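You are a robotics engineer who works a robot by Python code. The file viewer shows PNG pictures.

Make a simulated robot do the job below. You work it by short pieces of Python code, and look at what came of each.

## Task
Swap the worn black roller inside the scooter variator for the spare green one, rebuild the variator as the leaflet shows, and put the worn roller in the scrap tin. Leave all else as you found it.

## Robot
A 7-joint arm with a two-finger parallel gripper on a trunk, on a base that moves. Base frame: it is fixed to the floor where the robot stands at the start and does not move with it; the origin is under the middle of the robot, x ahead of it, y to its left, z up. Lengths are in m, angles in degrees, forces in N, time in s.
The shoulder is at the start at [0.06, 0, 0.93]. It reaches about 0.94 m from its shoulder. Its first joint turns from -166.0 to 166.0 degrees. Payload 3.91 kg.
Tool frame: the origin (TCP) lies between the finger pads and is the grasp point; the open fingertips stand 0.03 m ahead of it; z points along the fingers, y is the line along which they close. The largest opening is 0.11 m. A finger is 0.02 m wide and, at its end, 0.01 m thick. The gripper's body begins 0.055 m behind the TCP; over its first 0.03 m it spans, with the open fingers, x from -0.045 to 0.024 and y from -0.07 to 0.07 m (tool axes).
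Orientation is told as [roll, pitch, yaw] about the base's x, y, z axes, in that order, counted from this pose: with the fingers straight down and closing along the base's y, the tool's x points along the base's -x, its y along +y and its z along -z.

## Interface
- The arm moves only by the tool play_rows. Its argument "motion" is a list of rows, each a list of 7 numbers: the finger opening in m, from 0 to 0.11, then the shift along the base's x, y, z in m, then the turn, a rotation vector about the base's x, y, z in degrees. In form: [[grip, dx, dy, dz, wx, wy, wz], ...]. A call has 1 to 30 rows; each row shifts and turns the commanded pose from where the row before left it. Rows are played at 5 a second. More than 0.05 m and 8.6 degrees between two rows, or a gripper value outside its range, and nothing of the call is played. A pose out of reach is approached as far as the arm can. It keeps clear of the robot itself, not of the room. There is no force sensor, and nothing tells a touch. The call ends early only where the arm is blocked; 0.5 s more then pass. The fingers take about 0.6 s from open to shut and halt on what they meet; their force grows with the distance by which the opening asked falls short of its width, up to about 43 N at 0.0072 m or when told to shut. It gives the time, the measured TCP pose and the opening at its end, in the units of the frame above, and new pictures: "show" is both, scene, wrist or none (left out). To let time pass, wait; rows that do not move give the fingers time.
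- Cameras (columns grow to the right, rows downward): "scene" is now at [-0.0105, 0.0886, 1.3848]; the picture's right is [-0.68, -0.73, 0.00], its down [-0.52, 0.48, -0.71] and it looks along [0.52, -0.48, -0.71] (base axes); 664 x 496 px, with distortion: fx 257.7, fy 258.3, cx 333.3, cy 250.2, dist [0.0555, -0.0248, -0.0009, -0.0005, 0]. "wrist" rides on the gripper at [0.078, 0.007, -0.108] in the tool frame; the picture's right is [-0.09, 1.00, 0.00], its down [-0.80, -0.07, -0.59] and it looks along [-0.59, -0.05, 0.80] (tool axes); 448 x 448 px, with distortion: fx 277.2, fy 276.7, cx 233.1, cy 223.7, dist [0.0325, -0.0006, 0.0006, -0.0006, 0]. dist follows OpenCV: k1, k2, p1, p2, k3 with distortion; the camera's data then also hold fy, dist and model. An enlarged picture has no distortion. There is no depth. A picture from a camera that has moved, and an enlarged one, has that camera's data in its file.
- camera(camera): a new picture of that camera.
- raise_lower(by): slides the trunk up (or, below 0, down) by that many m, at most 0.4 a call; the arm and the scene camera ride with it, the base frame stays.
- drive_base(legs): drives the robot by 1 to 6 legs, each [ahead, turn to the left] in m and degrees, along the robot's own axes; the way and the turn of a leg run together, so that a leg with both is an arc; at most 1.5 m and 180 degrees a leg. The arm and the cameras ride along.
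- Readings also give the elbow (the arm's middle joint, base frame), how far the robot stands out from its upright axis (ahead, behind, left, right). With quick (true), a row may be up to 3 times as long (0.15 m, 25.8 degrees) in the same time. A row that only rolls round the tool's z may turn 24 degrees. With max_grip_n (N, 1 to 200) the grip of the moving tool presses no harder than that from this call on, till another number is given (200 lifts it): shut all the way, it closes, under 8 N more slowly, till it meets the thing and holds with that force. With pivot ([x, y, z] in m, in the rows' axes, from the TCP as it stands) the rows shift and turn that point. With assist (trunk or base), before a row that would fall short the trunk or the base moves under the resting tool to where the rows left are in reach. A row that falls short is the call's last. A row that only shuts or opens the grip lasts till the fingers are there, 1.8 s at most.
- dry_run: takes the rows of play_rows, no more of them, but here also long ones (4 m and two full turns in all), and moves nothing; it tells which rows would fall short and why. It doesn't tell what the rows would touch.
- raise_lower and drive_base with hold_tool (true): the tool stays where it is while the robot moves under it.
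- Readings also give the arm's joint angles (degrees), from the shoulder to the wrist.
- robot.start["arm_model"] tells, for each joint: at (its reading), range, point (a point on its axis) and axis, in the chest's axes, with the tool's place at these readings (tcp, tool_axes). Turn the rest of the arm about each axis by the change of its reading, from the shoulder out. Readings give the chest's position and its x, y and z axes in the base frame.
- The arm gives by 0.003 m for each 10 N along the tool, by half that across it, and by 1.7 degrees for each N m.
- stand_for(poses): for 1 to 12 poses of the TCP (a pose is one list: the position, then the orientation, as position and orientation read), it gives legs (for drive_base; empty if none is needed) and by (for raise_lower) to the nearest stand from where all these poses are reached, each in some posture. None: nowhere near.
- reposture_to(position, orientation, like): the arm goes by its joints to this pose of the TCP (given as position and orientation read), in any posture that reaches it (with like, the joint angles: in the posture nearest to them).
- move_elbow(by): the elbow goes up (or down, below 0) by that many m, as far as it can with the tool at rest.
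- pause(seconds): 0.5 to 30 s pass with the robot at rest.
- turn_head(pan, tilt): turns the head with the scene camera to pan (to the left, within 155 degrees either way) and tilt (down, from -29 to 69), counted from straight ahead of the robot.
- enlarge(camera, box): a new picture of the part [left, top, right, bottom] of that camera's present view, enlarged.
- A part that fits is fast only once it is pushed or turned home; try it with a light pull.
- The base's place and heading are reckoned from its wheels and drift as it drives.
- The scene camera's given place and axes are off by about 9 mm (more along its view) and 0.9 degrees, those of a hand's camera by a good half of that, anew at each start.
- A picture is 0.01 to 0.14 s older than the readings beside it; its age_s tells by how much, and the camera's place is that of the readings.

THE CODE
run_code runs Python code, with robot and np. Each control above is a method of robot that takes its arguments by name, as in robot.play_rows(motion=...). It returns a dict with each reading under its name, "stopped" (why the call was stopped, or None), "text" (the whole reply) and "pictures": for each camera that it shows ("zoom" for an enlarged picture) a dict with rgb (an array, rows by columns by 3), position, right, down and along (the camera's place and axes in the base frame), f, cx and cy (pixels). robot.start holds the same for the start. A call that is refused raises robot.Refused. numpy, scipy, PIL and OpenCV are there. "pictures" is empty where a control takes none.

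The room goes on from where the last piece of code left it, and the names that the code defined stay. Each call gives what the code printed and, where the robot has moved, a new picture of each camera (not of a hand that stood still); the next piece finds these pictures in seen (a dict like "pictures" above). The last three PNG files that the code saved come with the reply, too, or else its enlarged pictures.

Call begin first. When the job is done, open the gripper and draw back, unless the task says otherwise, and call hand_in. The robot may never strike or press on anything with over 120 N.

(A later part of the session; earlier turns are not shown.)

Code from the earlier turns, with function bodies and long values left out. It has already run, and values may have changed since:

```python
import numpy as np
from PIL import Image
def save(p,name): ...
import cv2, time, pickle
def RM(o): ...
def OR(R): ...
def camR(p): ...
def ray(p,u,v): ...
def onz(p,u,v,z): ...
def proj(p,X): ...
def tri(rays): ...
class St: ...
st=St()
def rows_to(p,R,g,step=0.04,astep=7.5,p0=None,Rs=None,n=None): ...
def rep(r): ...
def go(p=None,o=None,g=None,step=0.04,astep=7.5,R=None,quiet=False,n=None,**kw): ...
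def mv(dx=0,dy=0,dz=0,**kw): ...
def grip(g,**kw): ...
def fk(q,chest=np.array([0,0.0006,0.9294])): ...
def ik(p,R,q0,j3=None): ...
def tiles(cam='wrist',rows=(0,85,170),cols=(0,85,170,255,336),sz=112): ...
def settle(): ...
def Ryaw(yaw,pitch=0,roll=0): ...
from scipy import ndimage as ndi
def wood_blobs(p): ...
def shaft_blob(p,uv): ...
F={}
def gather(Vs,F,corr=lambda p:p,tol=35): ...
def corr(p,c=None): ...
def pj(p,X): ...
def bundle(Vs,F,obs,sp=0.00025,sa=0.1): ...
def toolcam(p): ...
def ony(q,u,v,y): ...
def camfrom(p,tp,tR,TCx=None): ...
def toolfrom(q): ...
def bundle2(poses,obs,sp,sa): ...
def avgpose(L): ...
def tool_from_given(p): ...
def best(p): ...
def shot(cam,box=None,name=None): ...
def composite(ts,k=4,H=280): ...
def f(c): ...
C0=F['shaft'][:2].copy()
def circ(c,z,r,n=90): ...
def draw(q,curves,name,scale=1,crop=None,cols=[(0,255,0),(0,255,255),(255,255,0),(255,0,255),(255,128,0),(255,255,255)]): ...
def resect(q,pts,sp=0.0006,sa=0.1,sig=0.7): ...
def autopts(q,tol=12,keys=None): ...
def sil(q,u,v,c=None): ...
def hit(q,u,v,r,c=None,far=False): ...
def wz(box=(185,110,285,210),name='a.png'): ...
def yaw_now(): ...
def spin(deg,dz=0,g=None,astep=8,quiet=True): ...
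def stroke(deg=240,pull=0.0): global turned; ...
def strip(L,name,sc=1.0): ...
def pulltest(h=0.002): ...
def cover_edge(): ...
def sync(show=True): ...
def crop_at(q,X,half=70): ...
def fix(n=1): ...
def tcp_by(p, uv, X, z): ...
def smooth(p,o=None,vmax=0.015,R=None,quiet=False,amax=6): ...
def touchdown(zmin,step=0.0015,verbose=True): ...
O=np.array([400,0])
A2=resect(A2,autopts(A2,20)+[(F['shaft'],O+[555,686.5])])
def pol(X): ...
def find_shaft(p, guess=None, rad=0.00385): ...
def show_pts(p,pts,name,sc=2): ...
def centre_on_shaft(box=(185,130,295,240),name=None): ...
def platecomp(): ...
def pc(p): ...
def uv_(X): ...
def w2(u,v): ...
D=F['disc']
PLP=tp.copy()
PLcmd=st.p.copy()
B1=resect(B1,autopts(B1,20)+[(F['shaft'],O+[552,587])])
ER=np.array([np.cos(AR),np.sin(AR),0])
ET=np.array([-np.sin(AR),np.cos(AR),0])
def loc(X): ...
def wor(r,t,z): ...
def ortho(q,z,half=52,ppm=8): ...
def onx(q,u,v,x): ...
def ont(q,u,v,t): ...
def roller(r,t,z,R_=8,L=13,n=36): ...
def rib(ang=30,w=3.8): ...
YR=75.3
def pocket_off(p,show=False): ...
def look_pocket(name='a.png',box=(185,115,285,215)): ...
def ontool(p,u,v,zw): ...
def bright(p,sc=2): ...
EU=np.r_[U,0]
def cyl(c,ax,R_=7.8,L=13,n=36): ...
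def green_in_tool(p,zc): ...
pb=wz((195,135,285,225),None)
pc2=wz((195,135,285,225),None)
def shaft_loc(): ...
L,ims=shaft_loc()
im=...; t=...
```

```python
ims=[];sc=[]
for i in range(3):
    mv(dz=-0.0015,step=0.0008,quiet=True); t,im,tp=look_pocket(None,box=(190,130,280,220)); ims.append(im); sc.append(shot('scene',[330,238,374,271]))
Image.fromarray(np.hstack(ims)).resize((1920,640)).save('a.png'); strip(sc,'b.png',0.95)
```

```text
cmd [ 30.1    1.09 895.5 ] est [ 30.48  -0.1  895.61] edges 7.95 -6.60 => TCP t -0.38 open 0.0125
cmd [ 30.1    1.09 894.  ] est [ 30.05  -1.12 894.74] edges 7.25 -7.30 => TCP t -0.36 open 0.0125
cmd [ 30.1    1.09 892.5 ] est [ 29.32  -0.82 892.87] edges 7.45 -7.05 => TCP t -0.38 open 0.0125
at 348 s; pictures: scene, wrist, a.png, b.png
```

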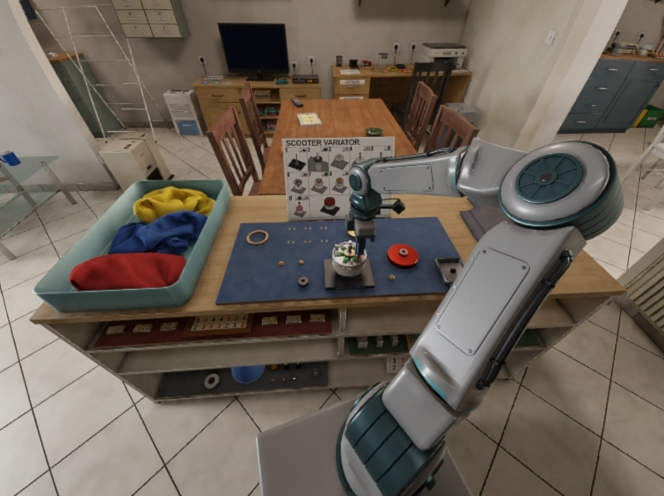

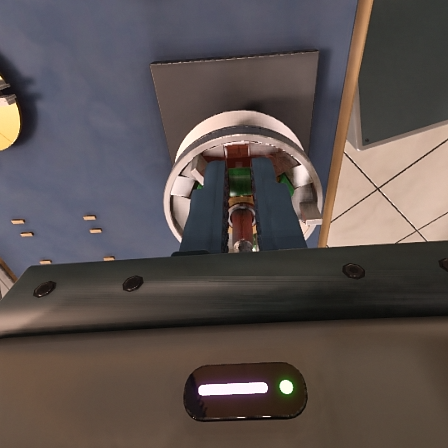

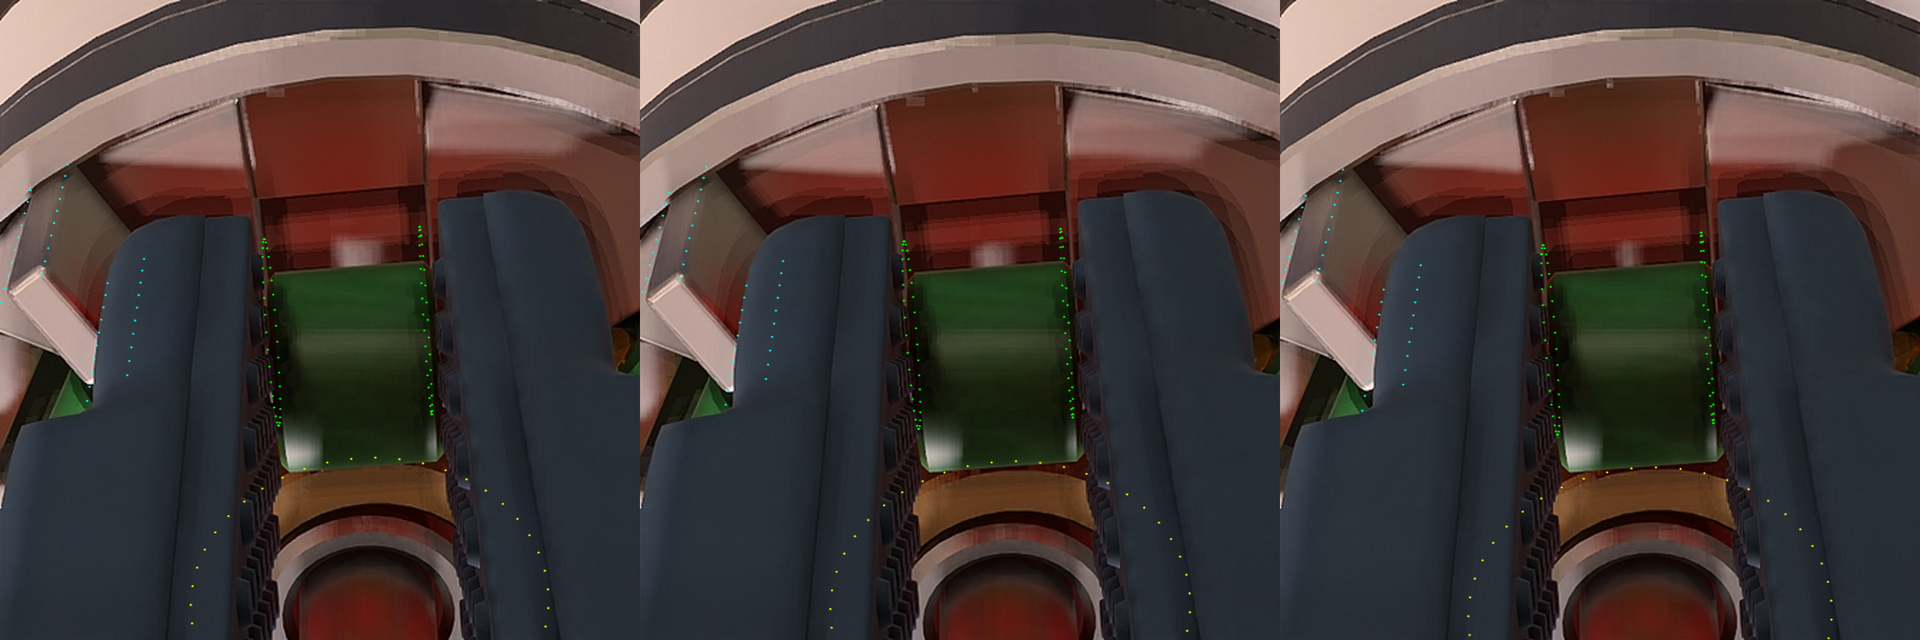

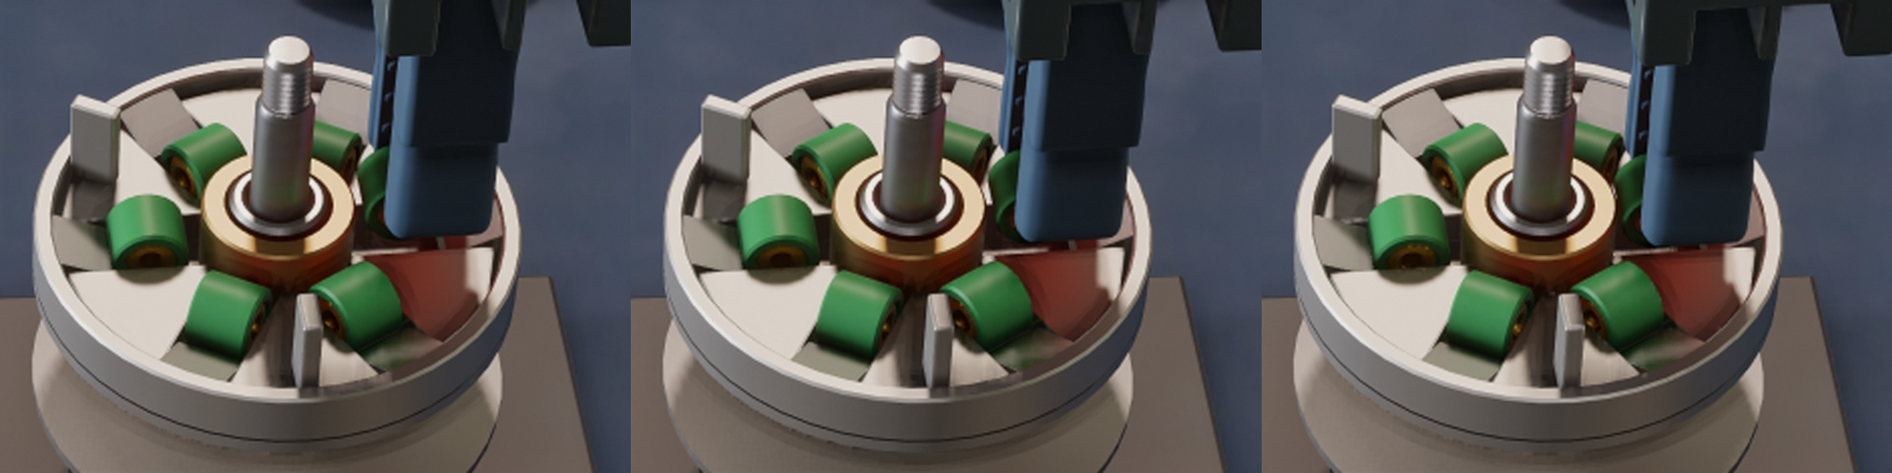

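```python
ims=[];sc=[]
for i in range(3):
    go(st.p+ER*(0.0004 if i==0 else 0)+[0,0,-0.0015],step=0.0008,quiet=True); t,im,tp=look_pocket(None,box=(190,130,280,220)); ims.append(im); sc.append(shot('scene',[330,238,374,271]))
Image.fromarray(np.hstack(ims)).resize((1920,640)).save('a.png'); strip(sc,'b.png',0.95)
```

```text
cmd [ 30.5    1.09 891.  ] est [ 30.36   0.65 891.08] edges 8.45 -6.10 => TCP t -0.38 open 0.0125
cmd [ 30.5    1.09 889.5 ] est [ 31.03  -0.59 890.29] edges 7.55 -6.95 => TCP t -0.33 open 0.0125
cmd [ 30.5    1.09 888.  ] est [ 30.09  -0.42 888.59] edges 7.70 -6.80 => TCP t -0.36 open 0.0125
at 351 s; pictures: scene, wrist, a.png, b.png
```

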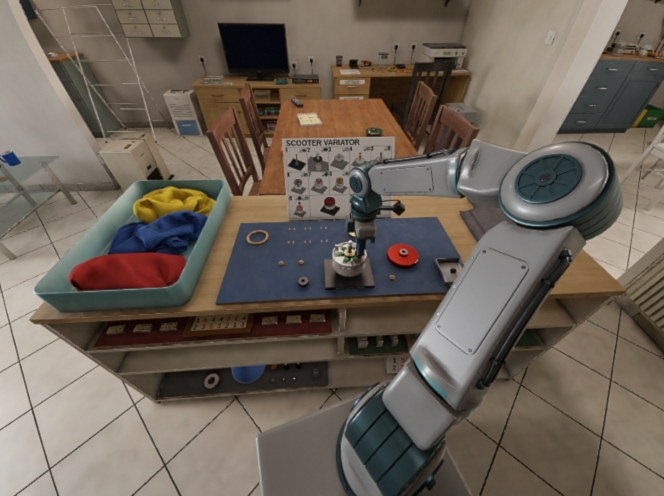

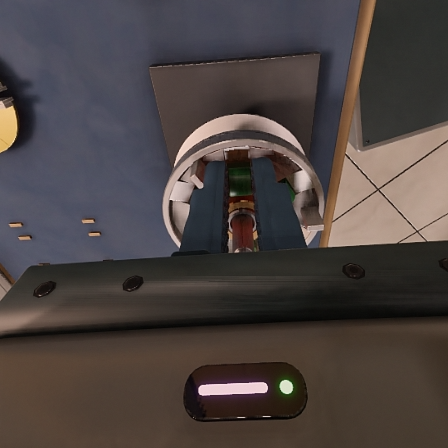

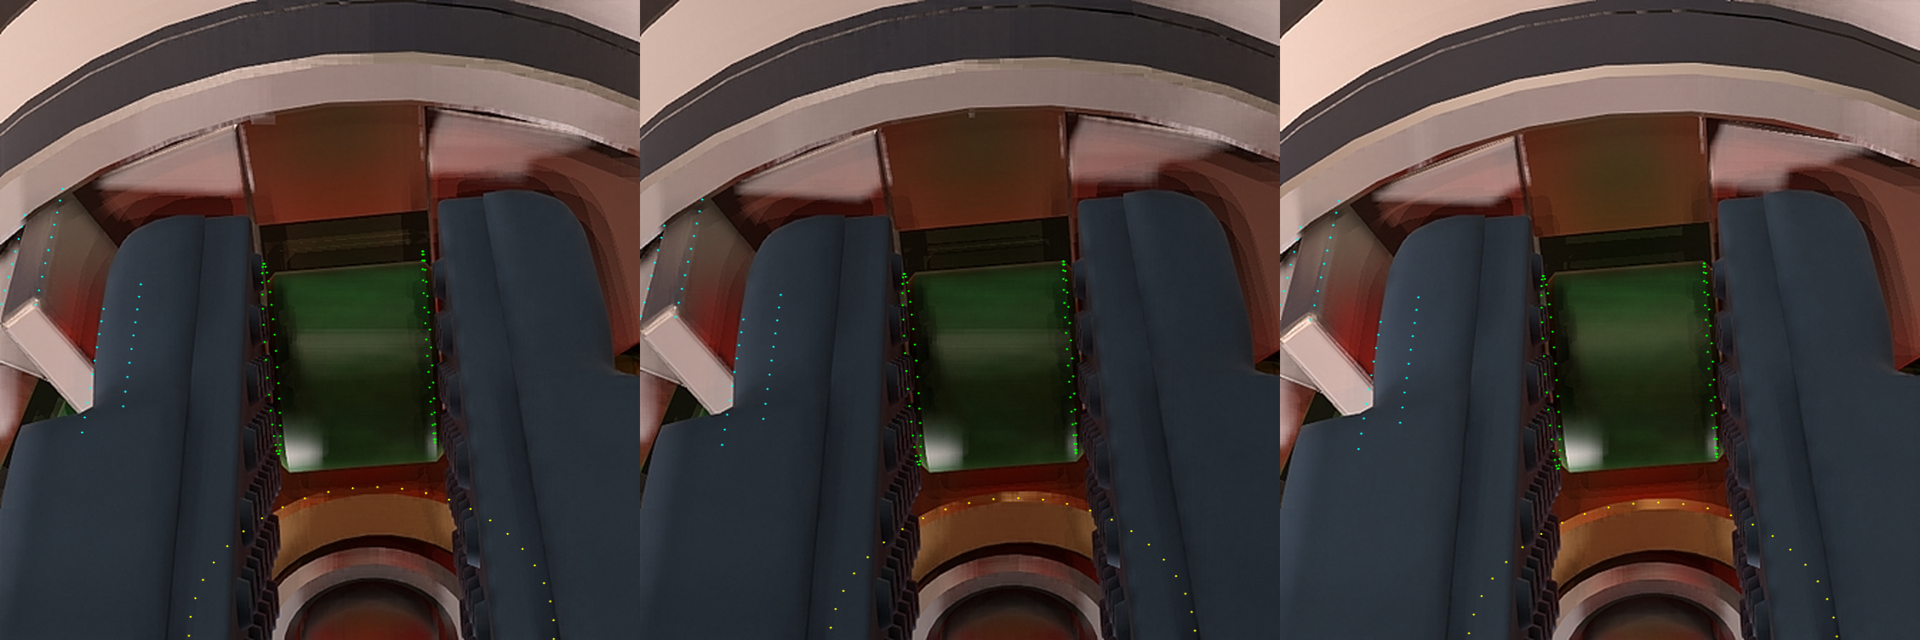

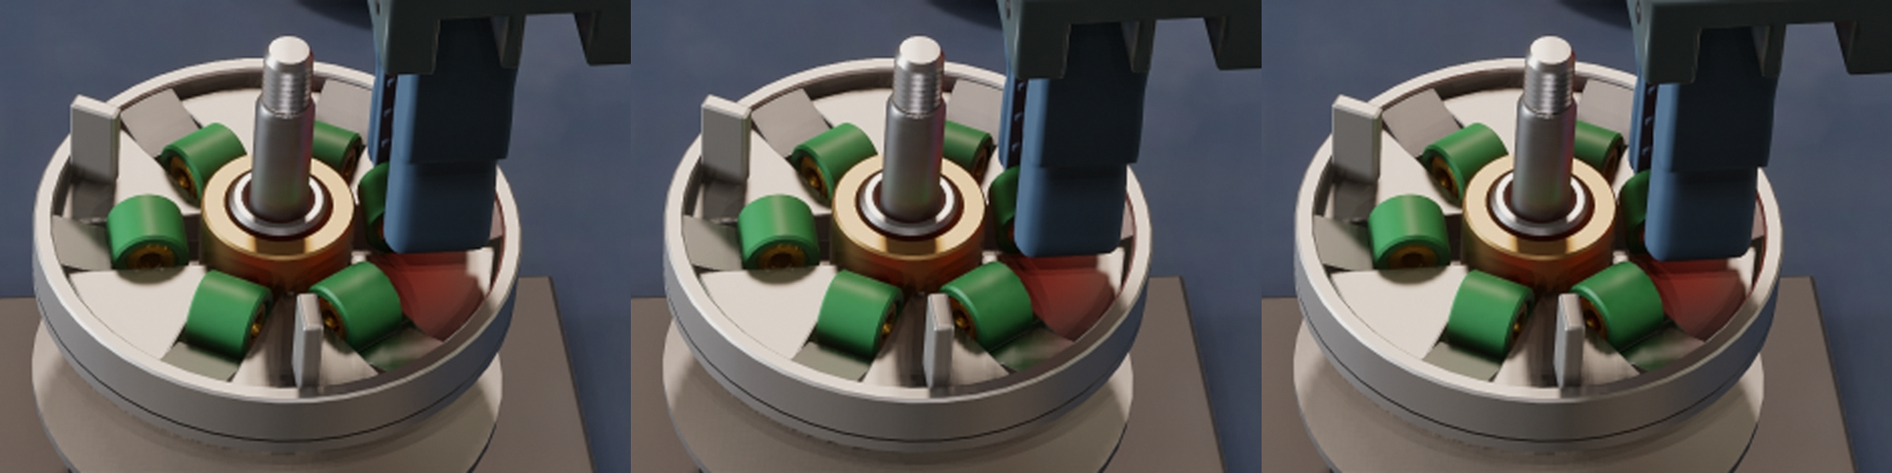

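```python
ims=[];sc=[]
mv(dz=-0.002,step=0.0008,quiet=True); t,im,tp=look_pocket(None,box=(190,130,280,220)); ims.append(im); sc.append(shot('scene',[330,238,374,271]))
go(st.p-ET*0.0012,g=0.016); t,im,tp=look_pocket(None,box=(190,130,280,220)); ims.append(im); sc.append(shot('scene',[330,238,374,271]))
mv(dz=0.008,step=0.001,quiet=True); t,im,tp=look_pocket(None,box=(190,130,280,220)); ims.append(im); sc.append(shot('scene',[330,238,374,271]))
Image.fromarray(np.hstack(ims)).resize((1920,640)).save('a.png'); strip(sc,'b.png',0.95)
```

```text
cmd [ 30.5    1.09 886.  ] est [ 30.55  -0.6  886.57] edges 7.60 -6.90 => TCP t -0.39 open 0.0125
t 353.0 pos [0.4884, -0.1366, 0.8874] ori [0.1, 0.0, 75.3] open 0.0167 err(mm) [-1.2  1.   1.4] stopped None J [71.9, 38.7, 74.0, 110.7, -42.0, 64.1, -55.9]
cmd [ 30.5   -0.11 886.  ] est [ 29.52  -1.44 886.64] edges 9.35 -5.30 => TCP t -3.03 open 0.0167
cmd [ 30.5   -0.11 894.  ] est [ 29.89  -2.84 894.98] edges 9.20 -5.40 => TCP t -3.83 open 0.0164
at 356 s; pictures: scene, wrist, a.png, b.png
```

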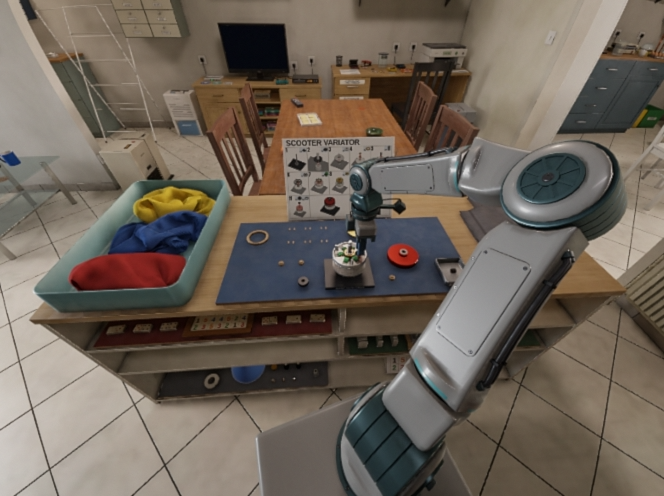

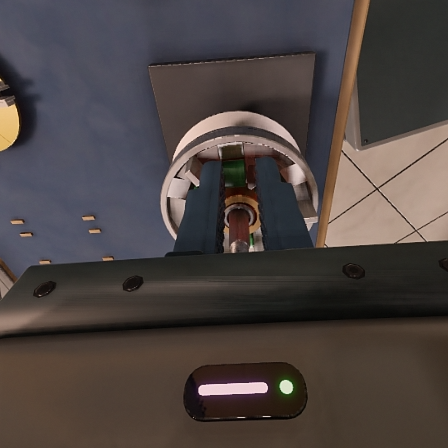

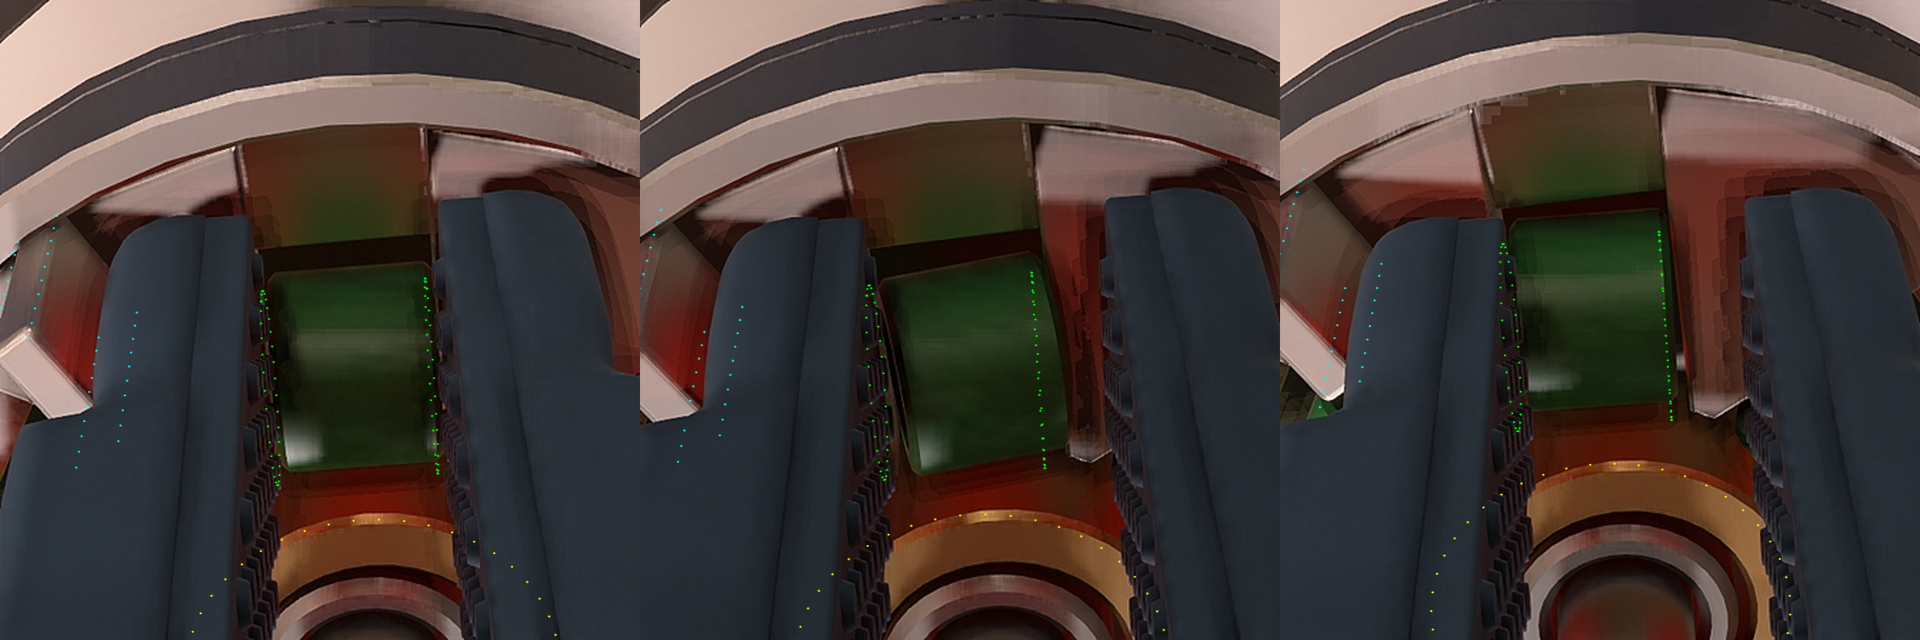

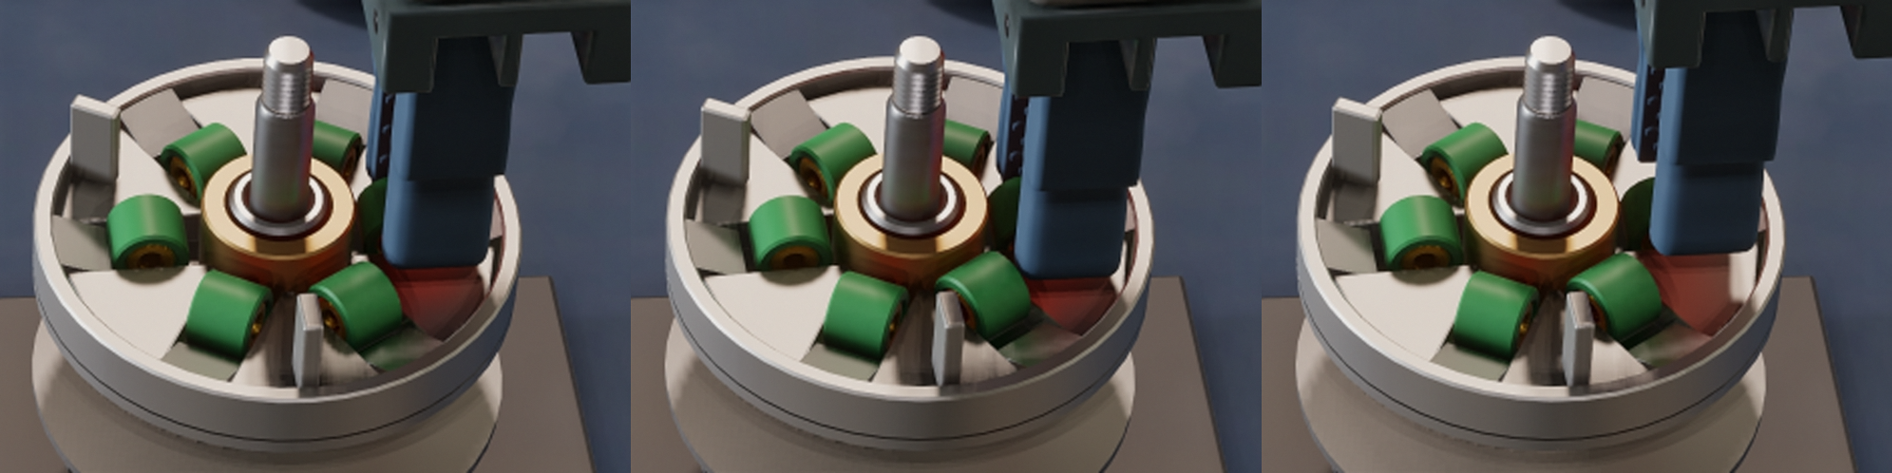

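```python
mv(dz=0.016,step=0.002,quiet=True); mv(dz=0.045,step=0.01,quiet=True); st.p=sync()[0]
go([C0[0]+0.01,C0[1]-0.003,0.95],[0,0,-15],g=0.11); sync()
B4=best(composite(tiles(rows=(0,85,170),cols=(85,170,255)))); Image.fromarray(B4['rgb'][0:900,400:1450]).save('a.png')
shot('scene',[326,236,374,272],'c.png')
go([0.478,-0.118,0.925],[0,-30,-15],step=0.01); sync()
B5=best(composite(tiles(rows=(0,85,170),cols=(85,170,255)))); Image.fromarray(B5['rgb'][0:900,400:1450]).save('b.png')
go([C0[0]-0.005,C0[1],0.96],[0,0,-15],step=0.01)
```

```text
sync: est-cmd mm [-1.5  0.8  0.2] rot [-0.01 -0.03 -0.01] est [ 0.4882 -0.1368  0.9552]
t 363.0 pos [0.5076, -0.1115, 0.9515] ori [-0.1, 0.0, -15.3] open 0.1094 err(mm) [ 0.1 -0.3  1.5] stopped None J [58.1, 23.1, 56.2, 103.2, -21.1, 65.1, 20.3]
sync: est-cmd mm [-0.1 -0.   0.8] rot [-0.02  0.02  0.02] est [ 0.5073 -0.1112  0.9508]
t 364.8 pos [0.4778, -0.1174, 0.9248] ori [0.0, -30.2, -14.9] open 0.1094 err(mm) [-0.2  0.6 -0.2] stopped None J [78.0, 2.8, 63.2, 131.0, -7.5, 17.6, 6.0]
sync: est-cmd mm [-0.6  0.5 -0.6] rot [-0.09 -0.19  0.12] est [ 0.4774 -0.1175  0.9244]
t 366.5 pos [0.4921, -0.1088, 0.96] ori [0.0, 0.2, -14.8] open 0.1094 err(mm) [-0.4 -0.6  0. ] stopped None J [61.8, 20.4, 58.8, 105.1, -19.1, 65.5, 18.5]
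at 366 s; pictures: scene, wrist, a.png, c.png, b.png
```

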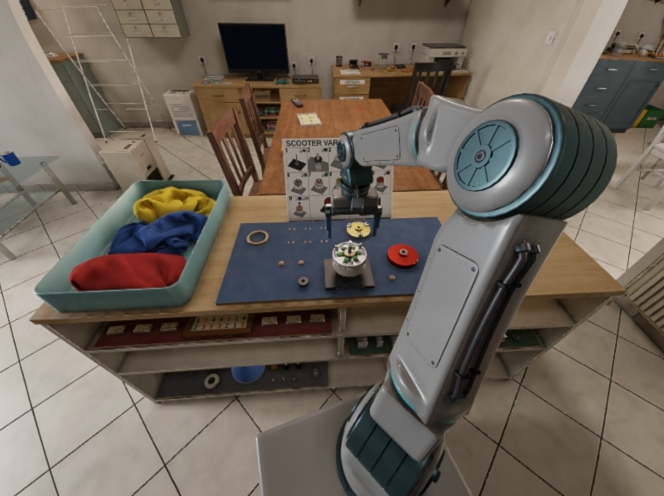

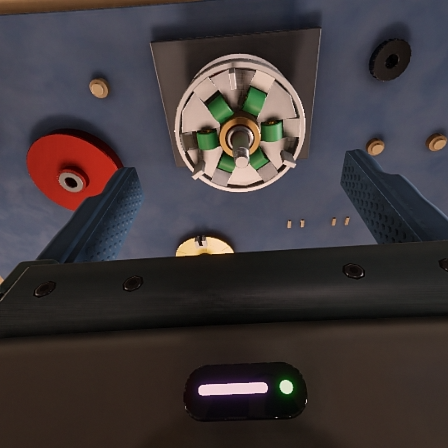

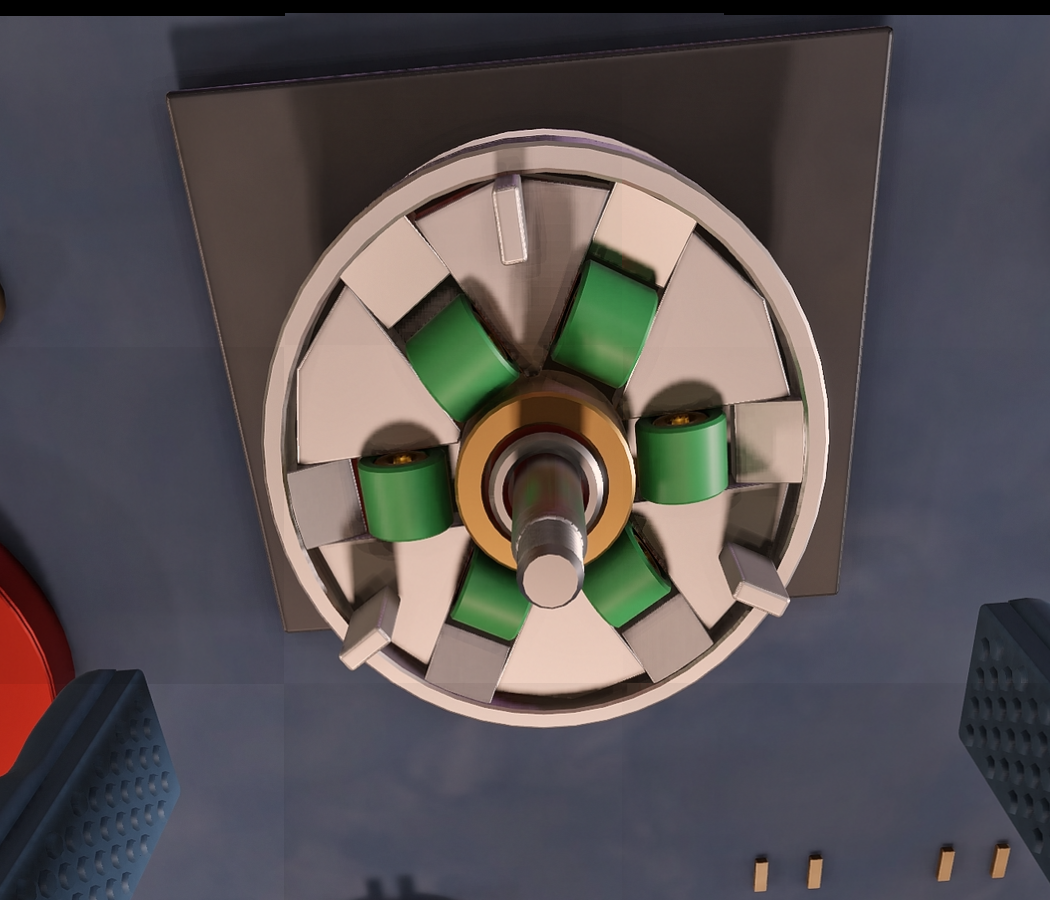

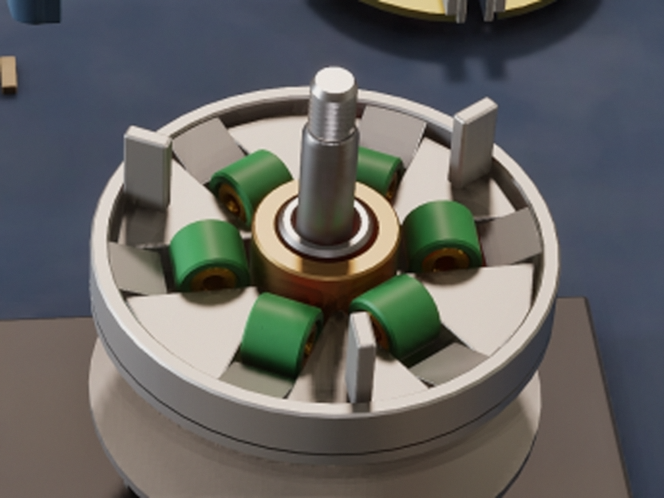

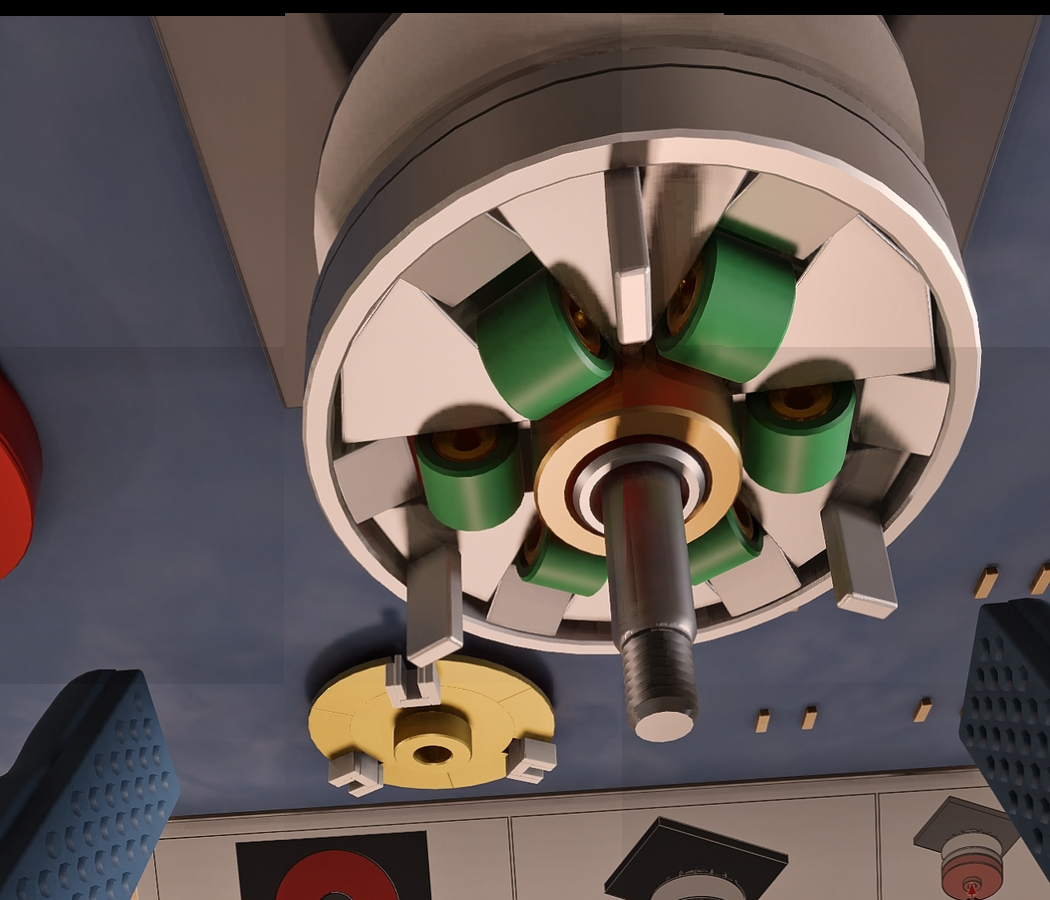

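```python
B4=resect(B4,autopts(B4,20)+[(F['shaft'],find_shaft(B4)[0])])
B5=resect(B5,autopts(B5,20)+[(F['shaft'],find_shaft(B5)[0])])
def ribtops(ang,c,z=0.874,r0=36.0,r1=45.5,w=3.5):
    P=[];N=[]
    for k in range(3):
        a=np.radians(ang+120*k); e=np.array([np.cos(a),np.sin(a)]); n=np.array([-e[1],e[0]])
        for s in(-1,1):
            for r in np.linspace(r0+1,r1-1,9): P.append(np.r_[c+(e*r+n*s*w/2)/1000,z]); N.append(np.r_[n*s,0])
        for r,s in((r0,-1),(r1,1)):
            for y in(-1,0,1): P.append(np.r_[c+(e*r+n*y)/1000,z]); N.append(np.r_[e*s,0])
    return np.array(P),np.array(N)
def fitribs(q,a0):
    g=cv2.GaussianBlur(q['rgb'].astype(np.float32).mean(2),(0,0),1.0)
    def sc(x):
        P,N=ribtops(x[0],C0+x[1:]/1000); a=pj(q,P-N*0.00025); b=pj(q,P+N*0.00025)
        return np.sqrt(np.abs(ndi.map_coordinates(g,a.T[::-1],order=1)-ndi.map_coordinates(g,b.T[::-1],order=1))).mean()
    x=max([np.array([a,i,j]) for a in np.arange(a0-3,a0+3,0.25) for i in np.arange(-1.2,1.3,.2) for j in np.arange(-1.2,1.3,.2)],key=sc)
    x=max([x+np.array([a,i,j]) for a in np.arange(-.2,.21,.05) for i in np.arange(-.15,.16,.05) for j in np.arange(-.15,.16,.05)],key=sc)
    return x
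rows=[]
for q,a0 in((B1,165.3),(B4,167.5),(B5,167.5)):
    x=fitribs(q,a0); print(x); P,N=ribtops(x[0],C0+x[1:]/1000)
    rows.append(np.hstack([draw(q,[P],None,3,crop_at(q,P[24*k:24*k+24].mean(0),60)) for k in range(3)]))
Image.fromarray(np.vstack(rows)).save('a.png')
```

```text
resect [0.26 0.24 0.05] [0.02 0.01 0.02] res 0.13999999999999999
resect [ 0.12 -0.12  0.29] [-0.02 -0.07  0.06] res 0.5599999999999999
[165.35  -0.35   0.25]
[167.9   -0.85  -0.  ]
[167.95  -1.35   0.25]
at 366 s; pictures: a.png
```

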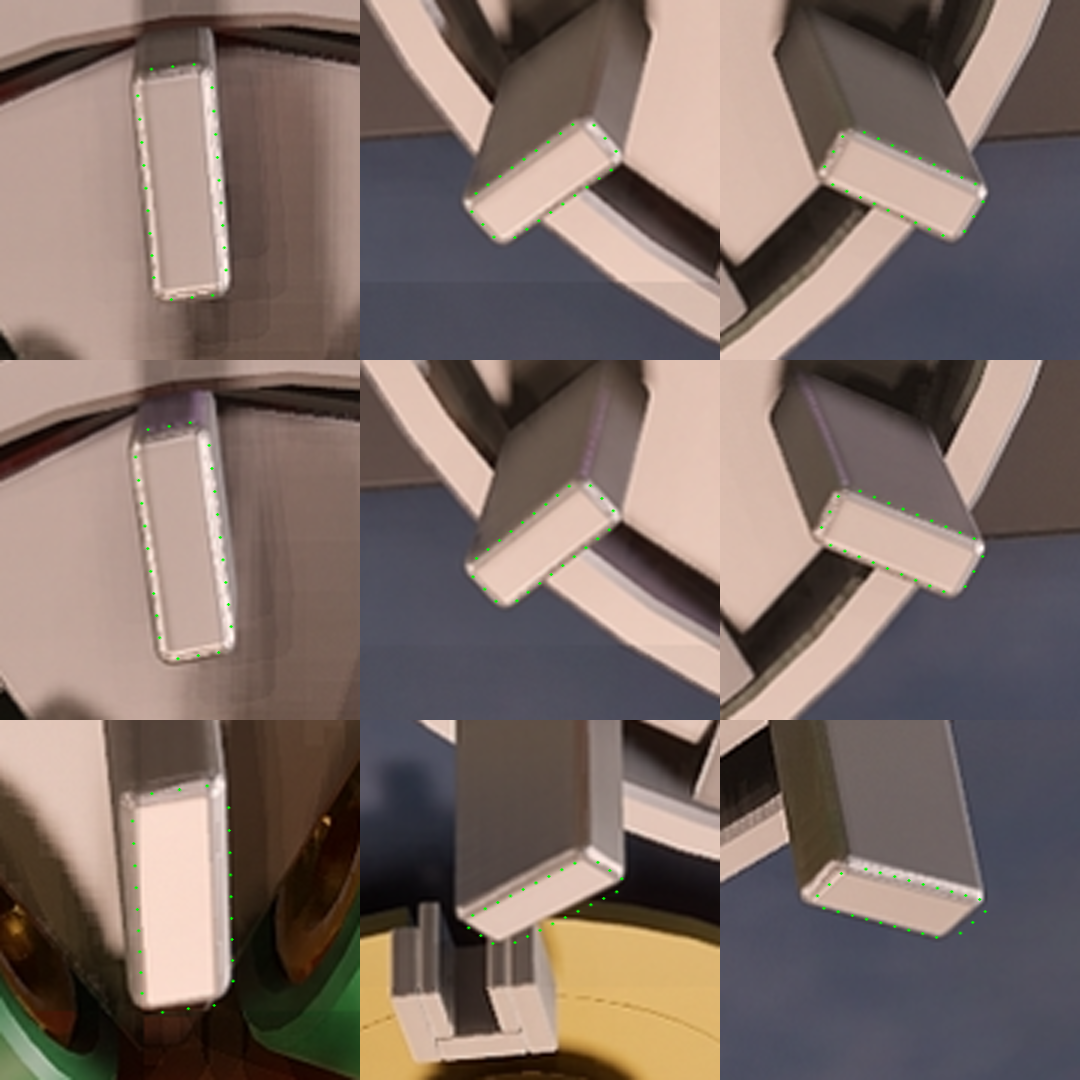

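```python
go([D[0]-0.002,D[1],0.96],step=0.03); go([D[0]-0.002,D[1],0.86],step=0.02); sync()
E1=best(composite(tiles(rows=(0,85,170),cols=(85,170,255)))); Image.fromarray(E1['rgb'][0:900,400:1450]).save('a.png')
print(PLP,PLcmd)
```

```text
t 368.5 pos [0.6817, -0.2238, 0.9604] ori [0.1, 0.2, -14.7] open 0.1094 err(mm) [ 0.1 -1.1  0.4] stopped None J [36.3, 54.0, 45.8, 45.7, -35.4, 90.6, 9.4]
t 369.9 pos [0.6798, -0.2232, 0.8585] ori [0.0, 0.1, -14.7] open 0.1094 err(mm) [-1.8 -0.5 -1.5] stopped None J [39.7, 57.0, 44.9, 59.0, -37.4, 76.8, 13.5]
sync: est-cmd mm [-1.3  0.2 -0.4] rot [-0.04  0.06  0.27] est [ 0.6803 -0.2225  0.8596]
[ 0.6834 -0.2241  0.8037] [ 0.6831 -0.2232  0.8044]
at 370 s; pictures: scene, wrist, a.png
```

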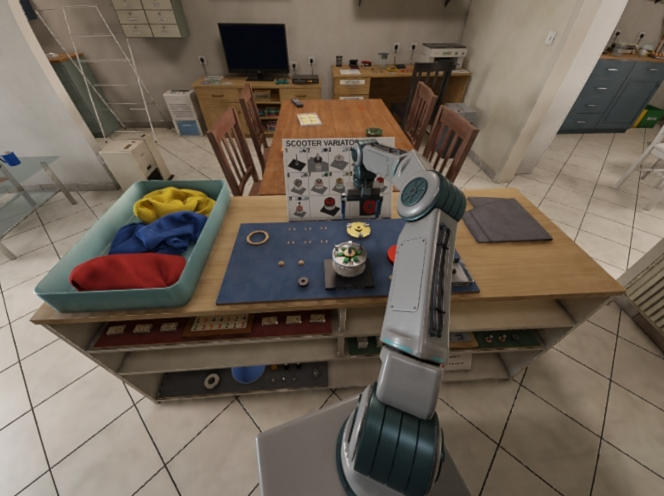

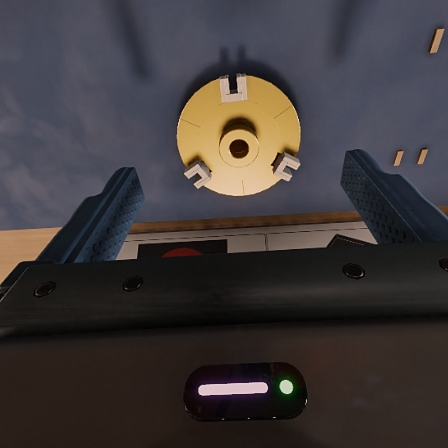

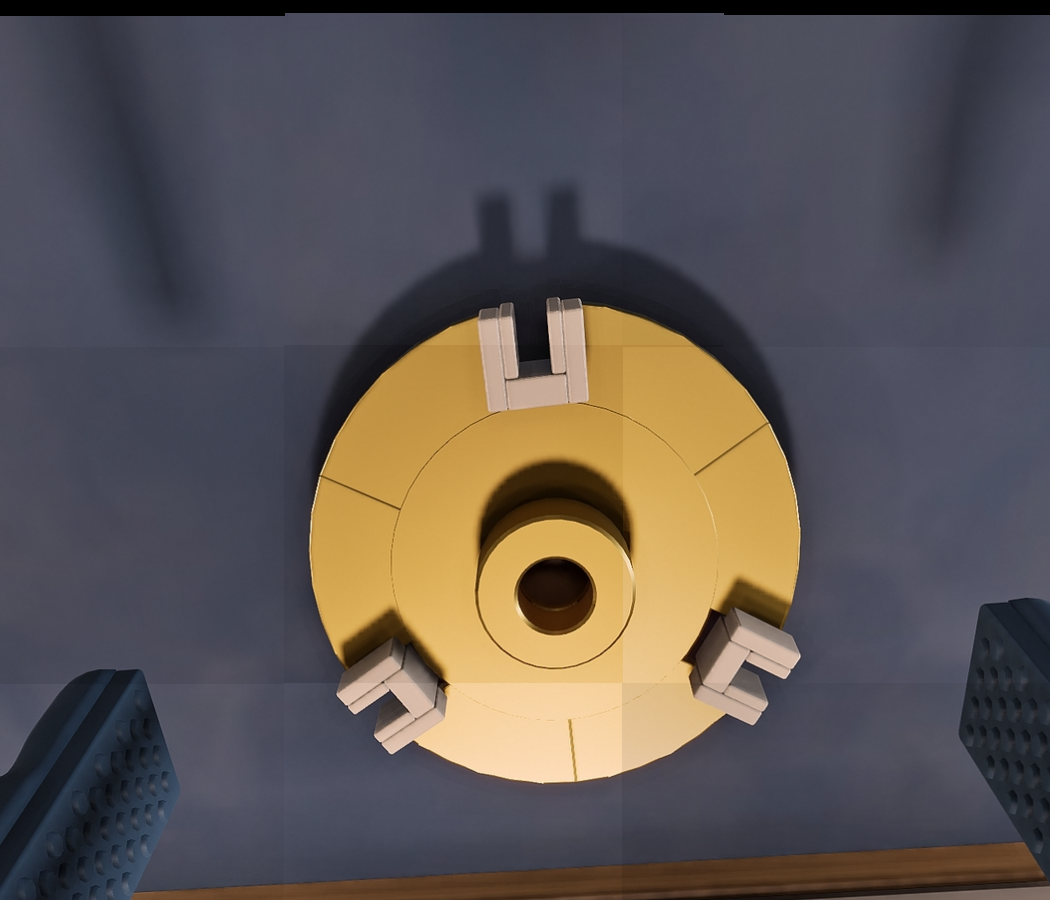

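```python
ZB=0.876-0.0928
Pc=np.mean([onz(E1,*(O+uv),ZB) for uv in [(515,596),(597,593),(555,556),(557,634)]],0); print(Pc,[np.linalg.norm(onz(E1,*(O+uv),ZB)-Pc)*1000 for uv in [(515,596),(597,593),(555,556),(557,634)]])
for uv in [(320,476),(768,423),(576,781)]:
    X=onz(E1,*(O+uv),ZB-0.010)-Pc; print('seam',np.degrees(np.arctan2(X[1],X[0])),np.linalg.norm(X[:2]))
def guideview(q,c,ang,z,ppm=16,ribon=True):
    out=[]
    for k in range(3):
        a=np.radians(ang+120*k); e=np.array([np.cos(a),np.sin(a),0]); n=np.array([-e[1],e[0],0])
        rs=50-(np.arange(24*ppm)+.5)/ppm; ts=12-(np.arange(24*ppm)+.5)/ppm
        T,R_=np.meshgrid(ts,rs); X=np.r_[c[:2],z]+R_[...,None]*e/1000+T[...,None]*n/1000
        uv=pj(q,X.reshape(-1,3)).reshape(len(rs),len(ts),2).astype(np.float32)
        im=cv2.remap(q['rgb'].astype(np.uint8),uv[...,0],uv[...,1],cv2.INTER_CUBIC)
        if ribon: cv2.rectangle(im,(int((12-1.9)*ppm),int((50-45.7)*ppm)),(int((12+1.9)*ppm),int((50-35.8)*ppm)),(0,255,0),1)
        out.append(im)
    return np.hstack(out)
Image.fromarray(np.vstack([guideview(A2,C0,165.35,0.8745),guideview(E1,Pc,165.9,0.8745-0.0928)])).save('a.png')
```

```text
[ 0.6843 -0.2231  0.7832] [np.float64(7.105506004407293), np.float64(7.101942271089267), np.float64(6.929632506663229), np.float64(7.1767806800856375)]
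seam -132.67869681562456 0.04390536389833237
seam 106.64040337641396 0.04355681413344117
seam -13.331879196112272 0.04394115704354574
at 370 s; pictures: a.png
```

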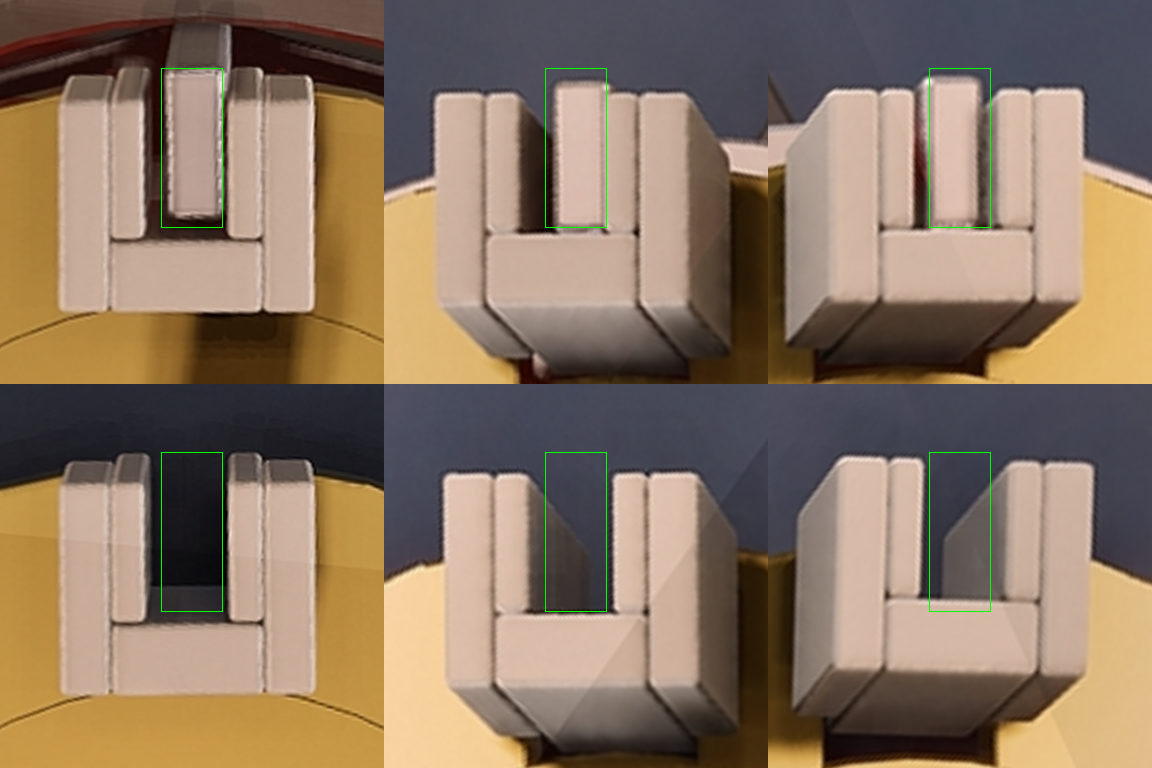

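```python
print('leaflet foot u',[uv_(onz(E1,*(O+uv),0.752)) for uv in [(1000,885),(1040,880)]])
st.p=sync()[0]
go([Pc[0],Pc[1],0.84],[0,0,-44.1],g=0.102,step=0.01); go([Pc[0],Pc[1],0.7985],step=0.006); sync()
def widecomp():
    return best(composite(tiles(rows=(60,150),cols=(85,170,255))))
def wc(p): return dict(rgb=p['rgb'][250:1040,450:1450])
Ea=widecomp(); save(wc(Ea),'a.png'); shot('scene',[332,210,386,250],'b.png');
```

```text
leaflet foot u [array([0.3045, 0.0432, 0.752 ]), array([0.3036, 0.0526, 0.752 ])]
sync: est-cmd mm [-1.  0.  0.] rot [-0.04  0.06  0.27] est [ 0.6806 -0.2227  0.86  ]
t 372.4 pos [0.6851, -0.2241, 0.8388] ori [-0.1, -0.1, -44.1] open 0.1036 err(mm) [ 0.8 -1.  -1.2] stopped None J [37.6, 57.3, 39.8, 58.9, -34.2, 74.1, 41.3]
t 374.7 pos [0.6847, -0.224, 0.7974] ori [-0.1, 0.0, -44.1] open 0.1036 err(mm) [ 0.4 -0.9 -1.1] stopped None J [37.2, 59.8, 38.1, 60.8, -34.8, 69.7, 42.0]
sync: est-cmd mm [ 0.6 -0.2 -0.7] rot [-0.09  0.08 -0.04] est [ 0.6849 -0.2233  0.7978]
at 375 s; pictures: scene, wrist, a.png, b.png
```

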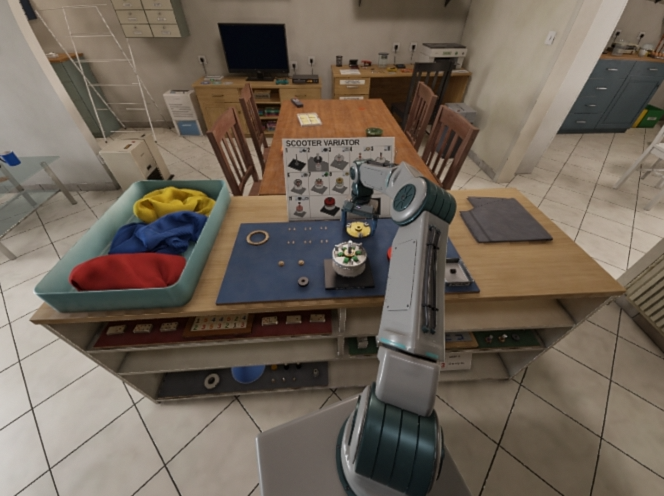

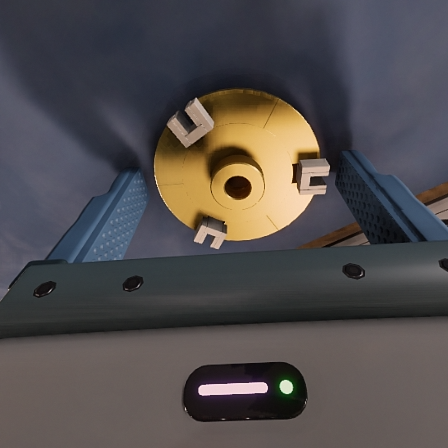

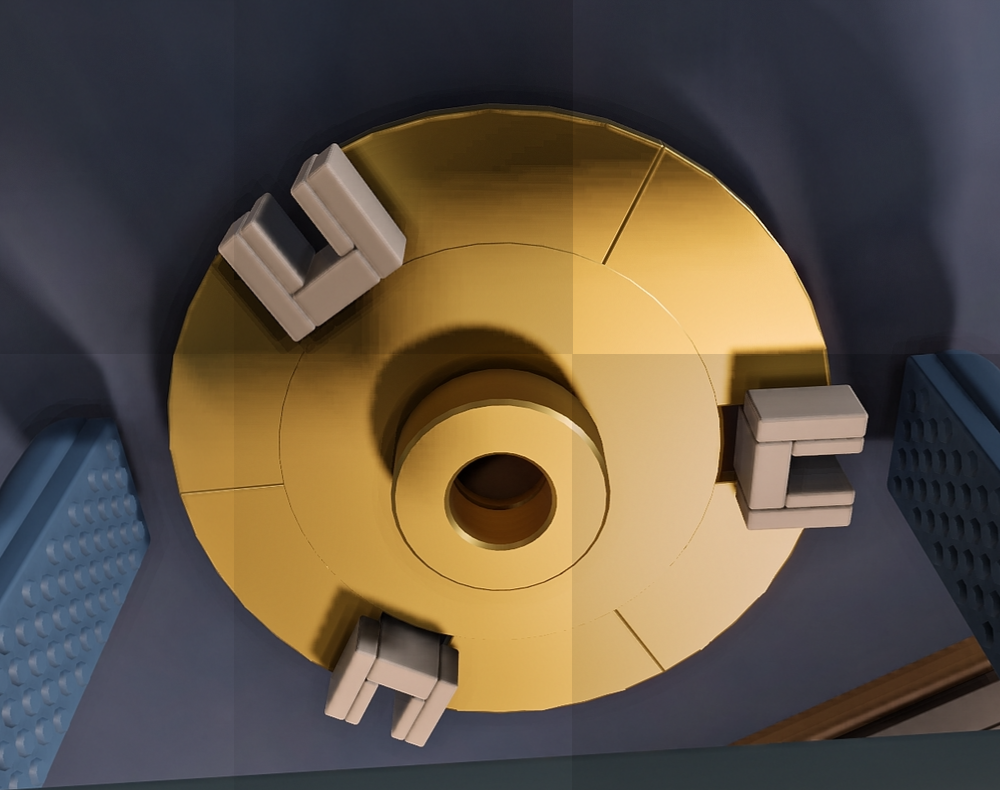

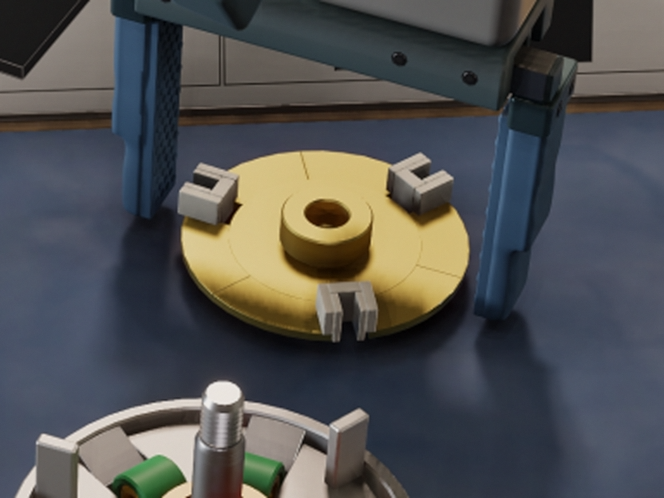

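```python
grip(0.0,max_grip_n=3); settle(); print(st.r['opening']); Eb=widecomp()
grip(0.102); settle(); Ec=widecomp(); strip([wc(Eb),wc(Ec)],'a.png',0.95)
```

```text
t 376.9 pos [0.6844, -0.224, 0.7977] ori [-0.1, 0.0, -44.1] open 0.0874 err(mm) [ 0.1 -0.9 -0.8] stopped None J [37.2, 59.7, 38.1, 60.8, -34.7, 69.8, 42.0]
0.0874
t 378.0 pos [0.6846, -0.2239, 0.7975] ori [-0.2, 0.0, -44.1] open 0.1013 err(mm) [ 0.3 -0.8 -1. ] stopped None J [37.1, 59.7, 38.0, 60.7, -34.7, 69.8, 42.0]
at 379 s; pictures: scene, wrist, a.png
```

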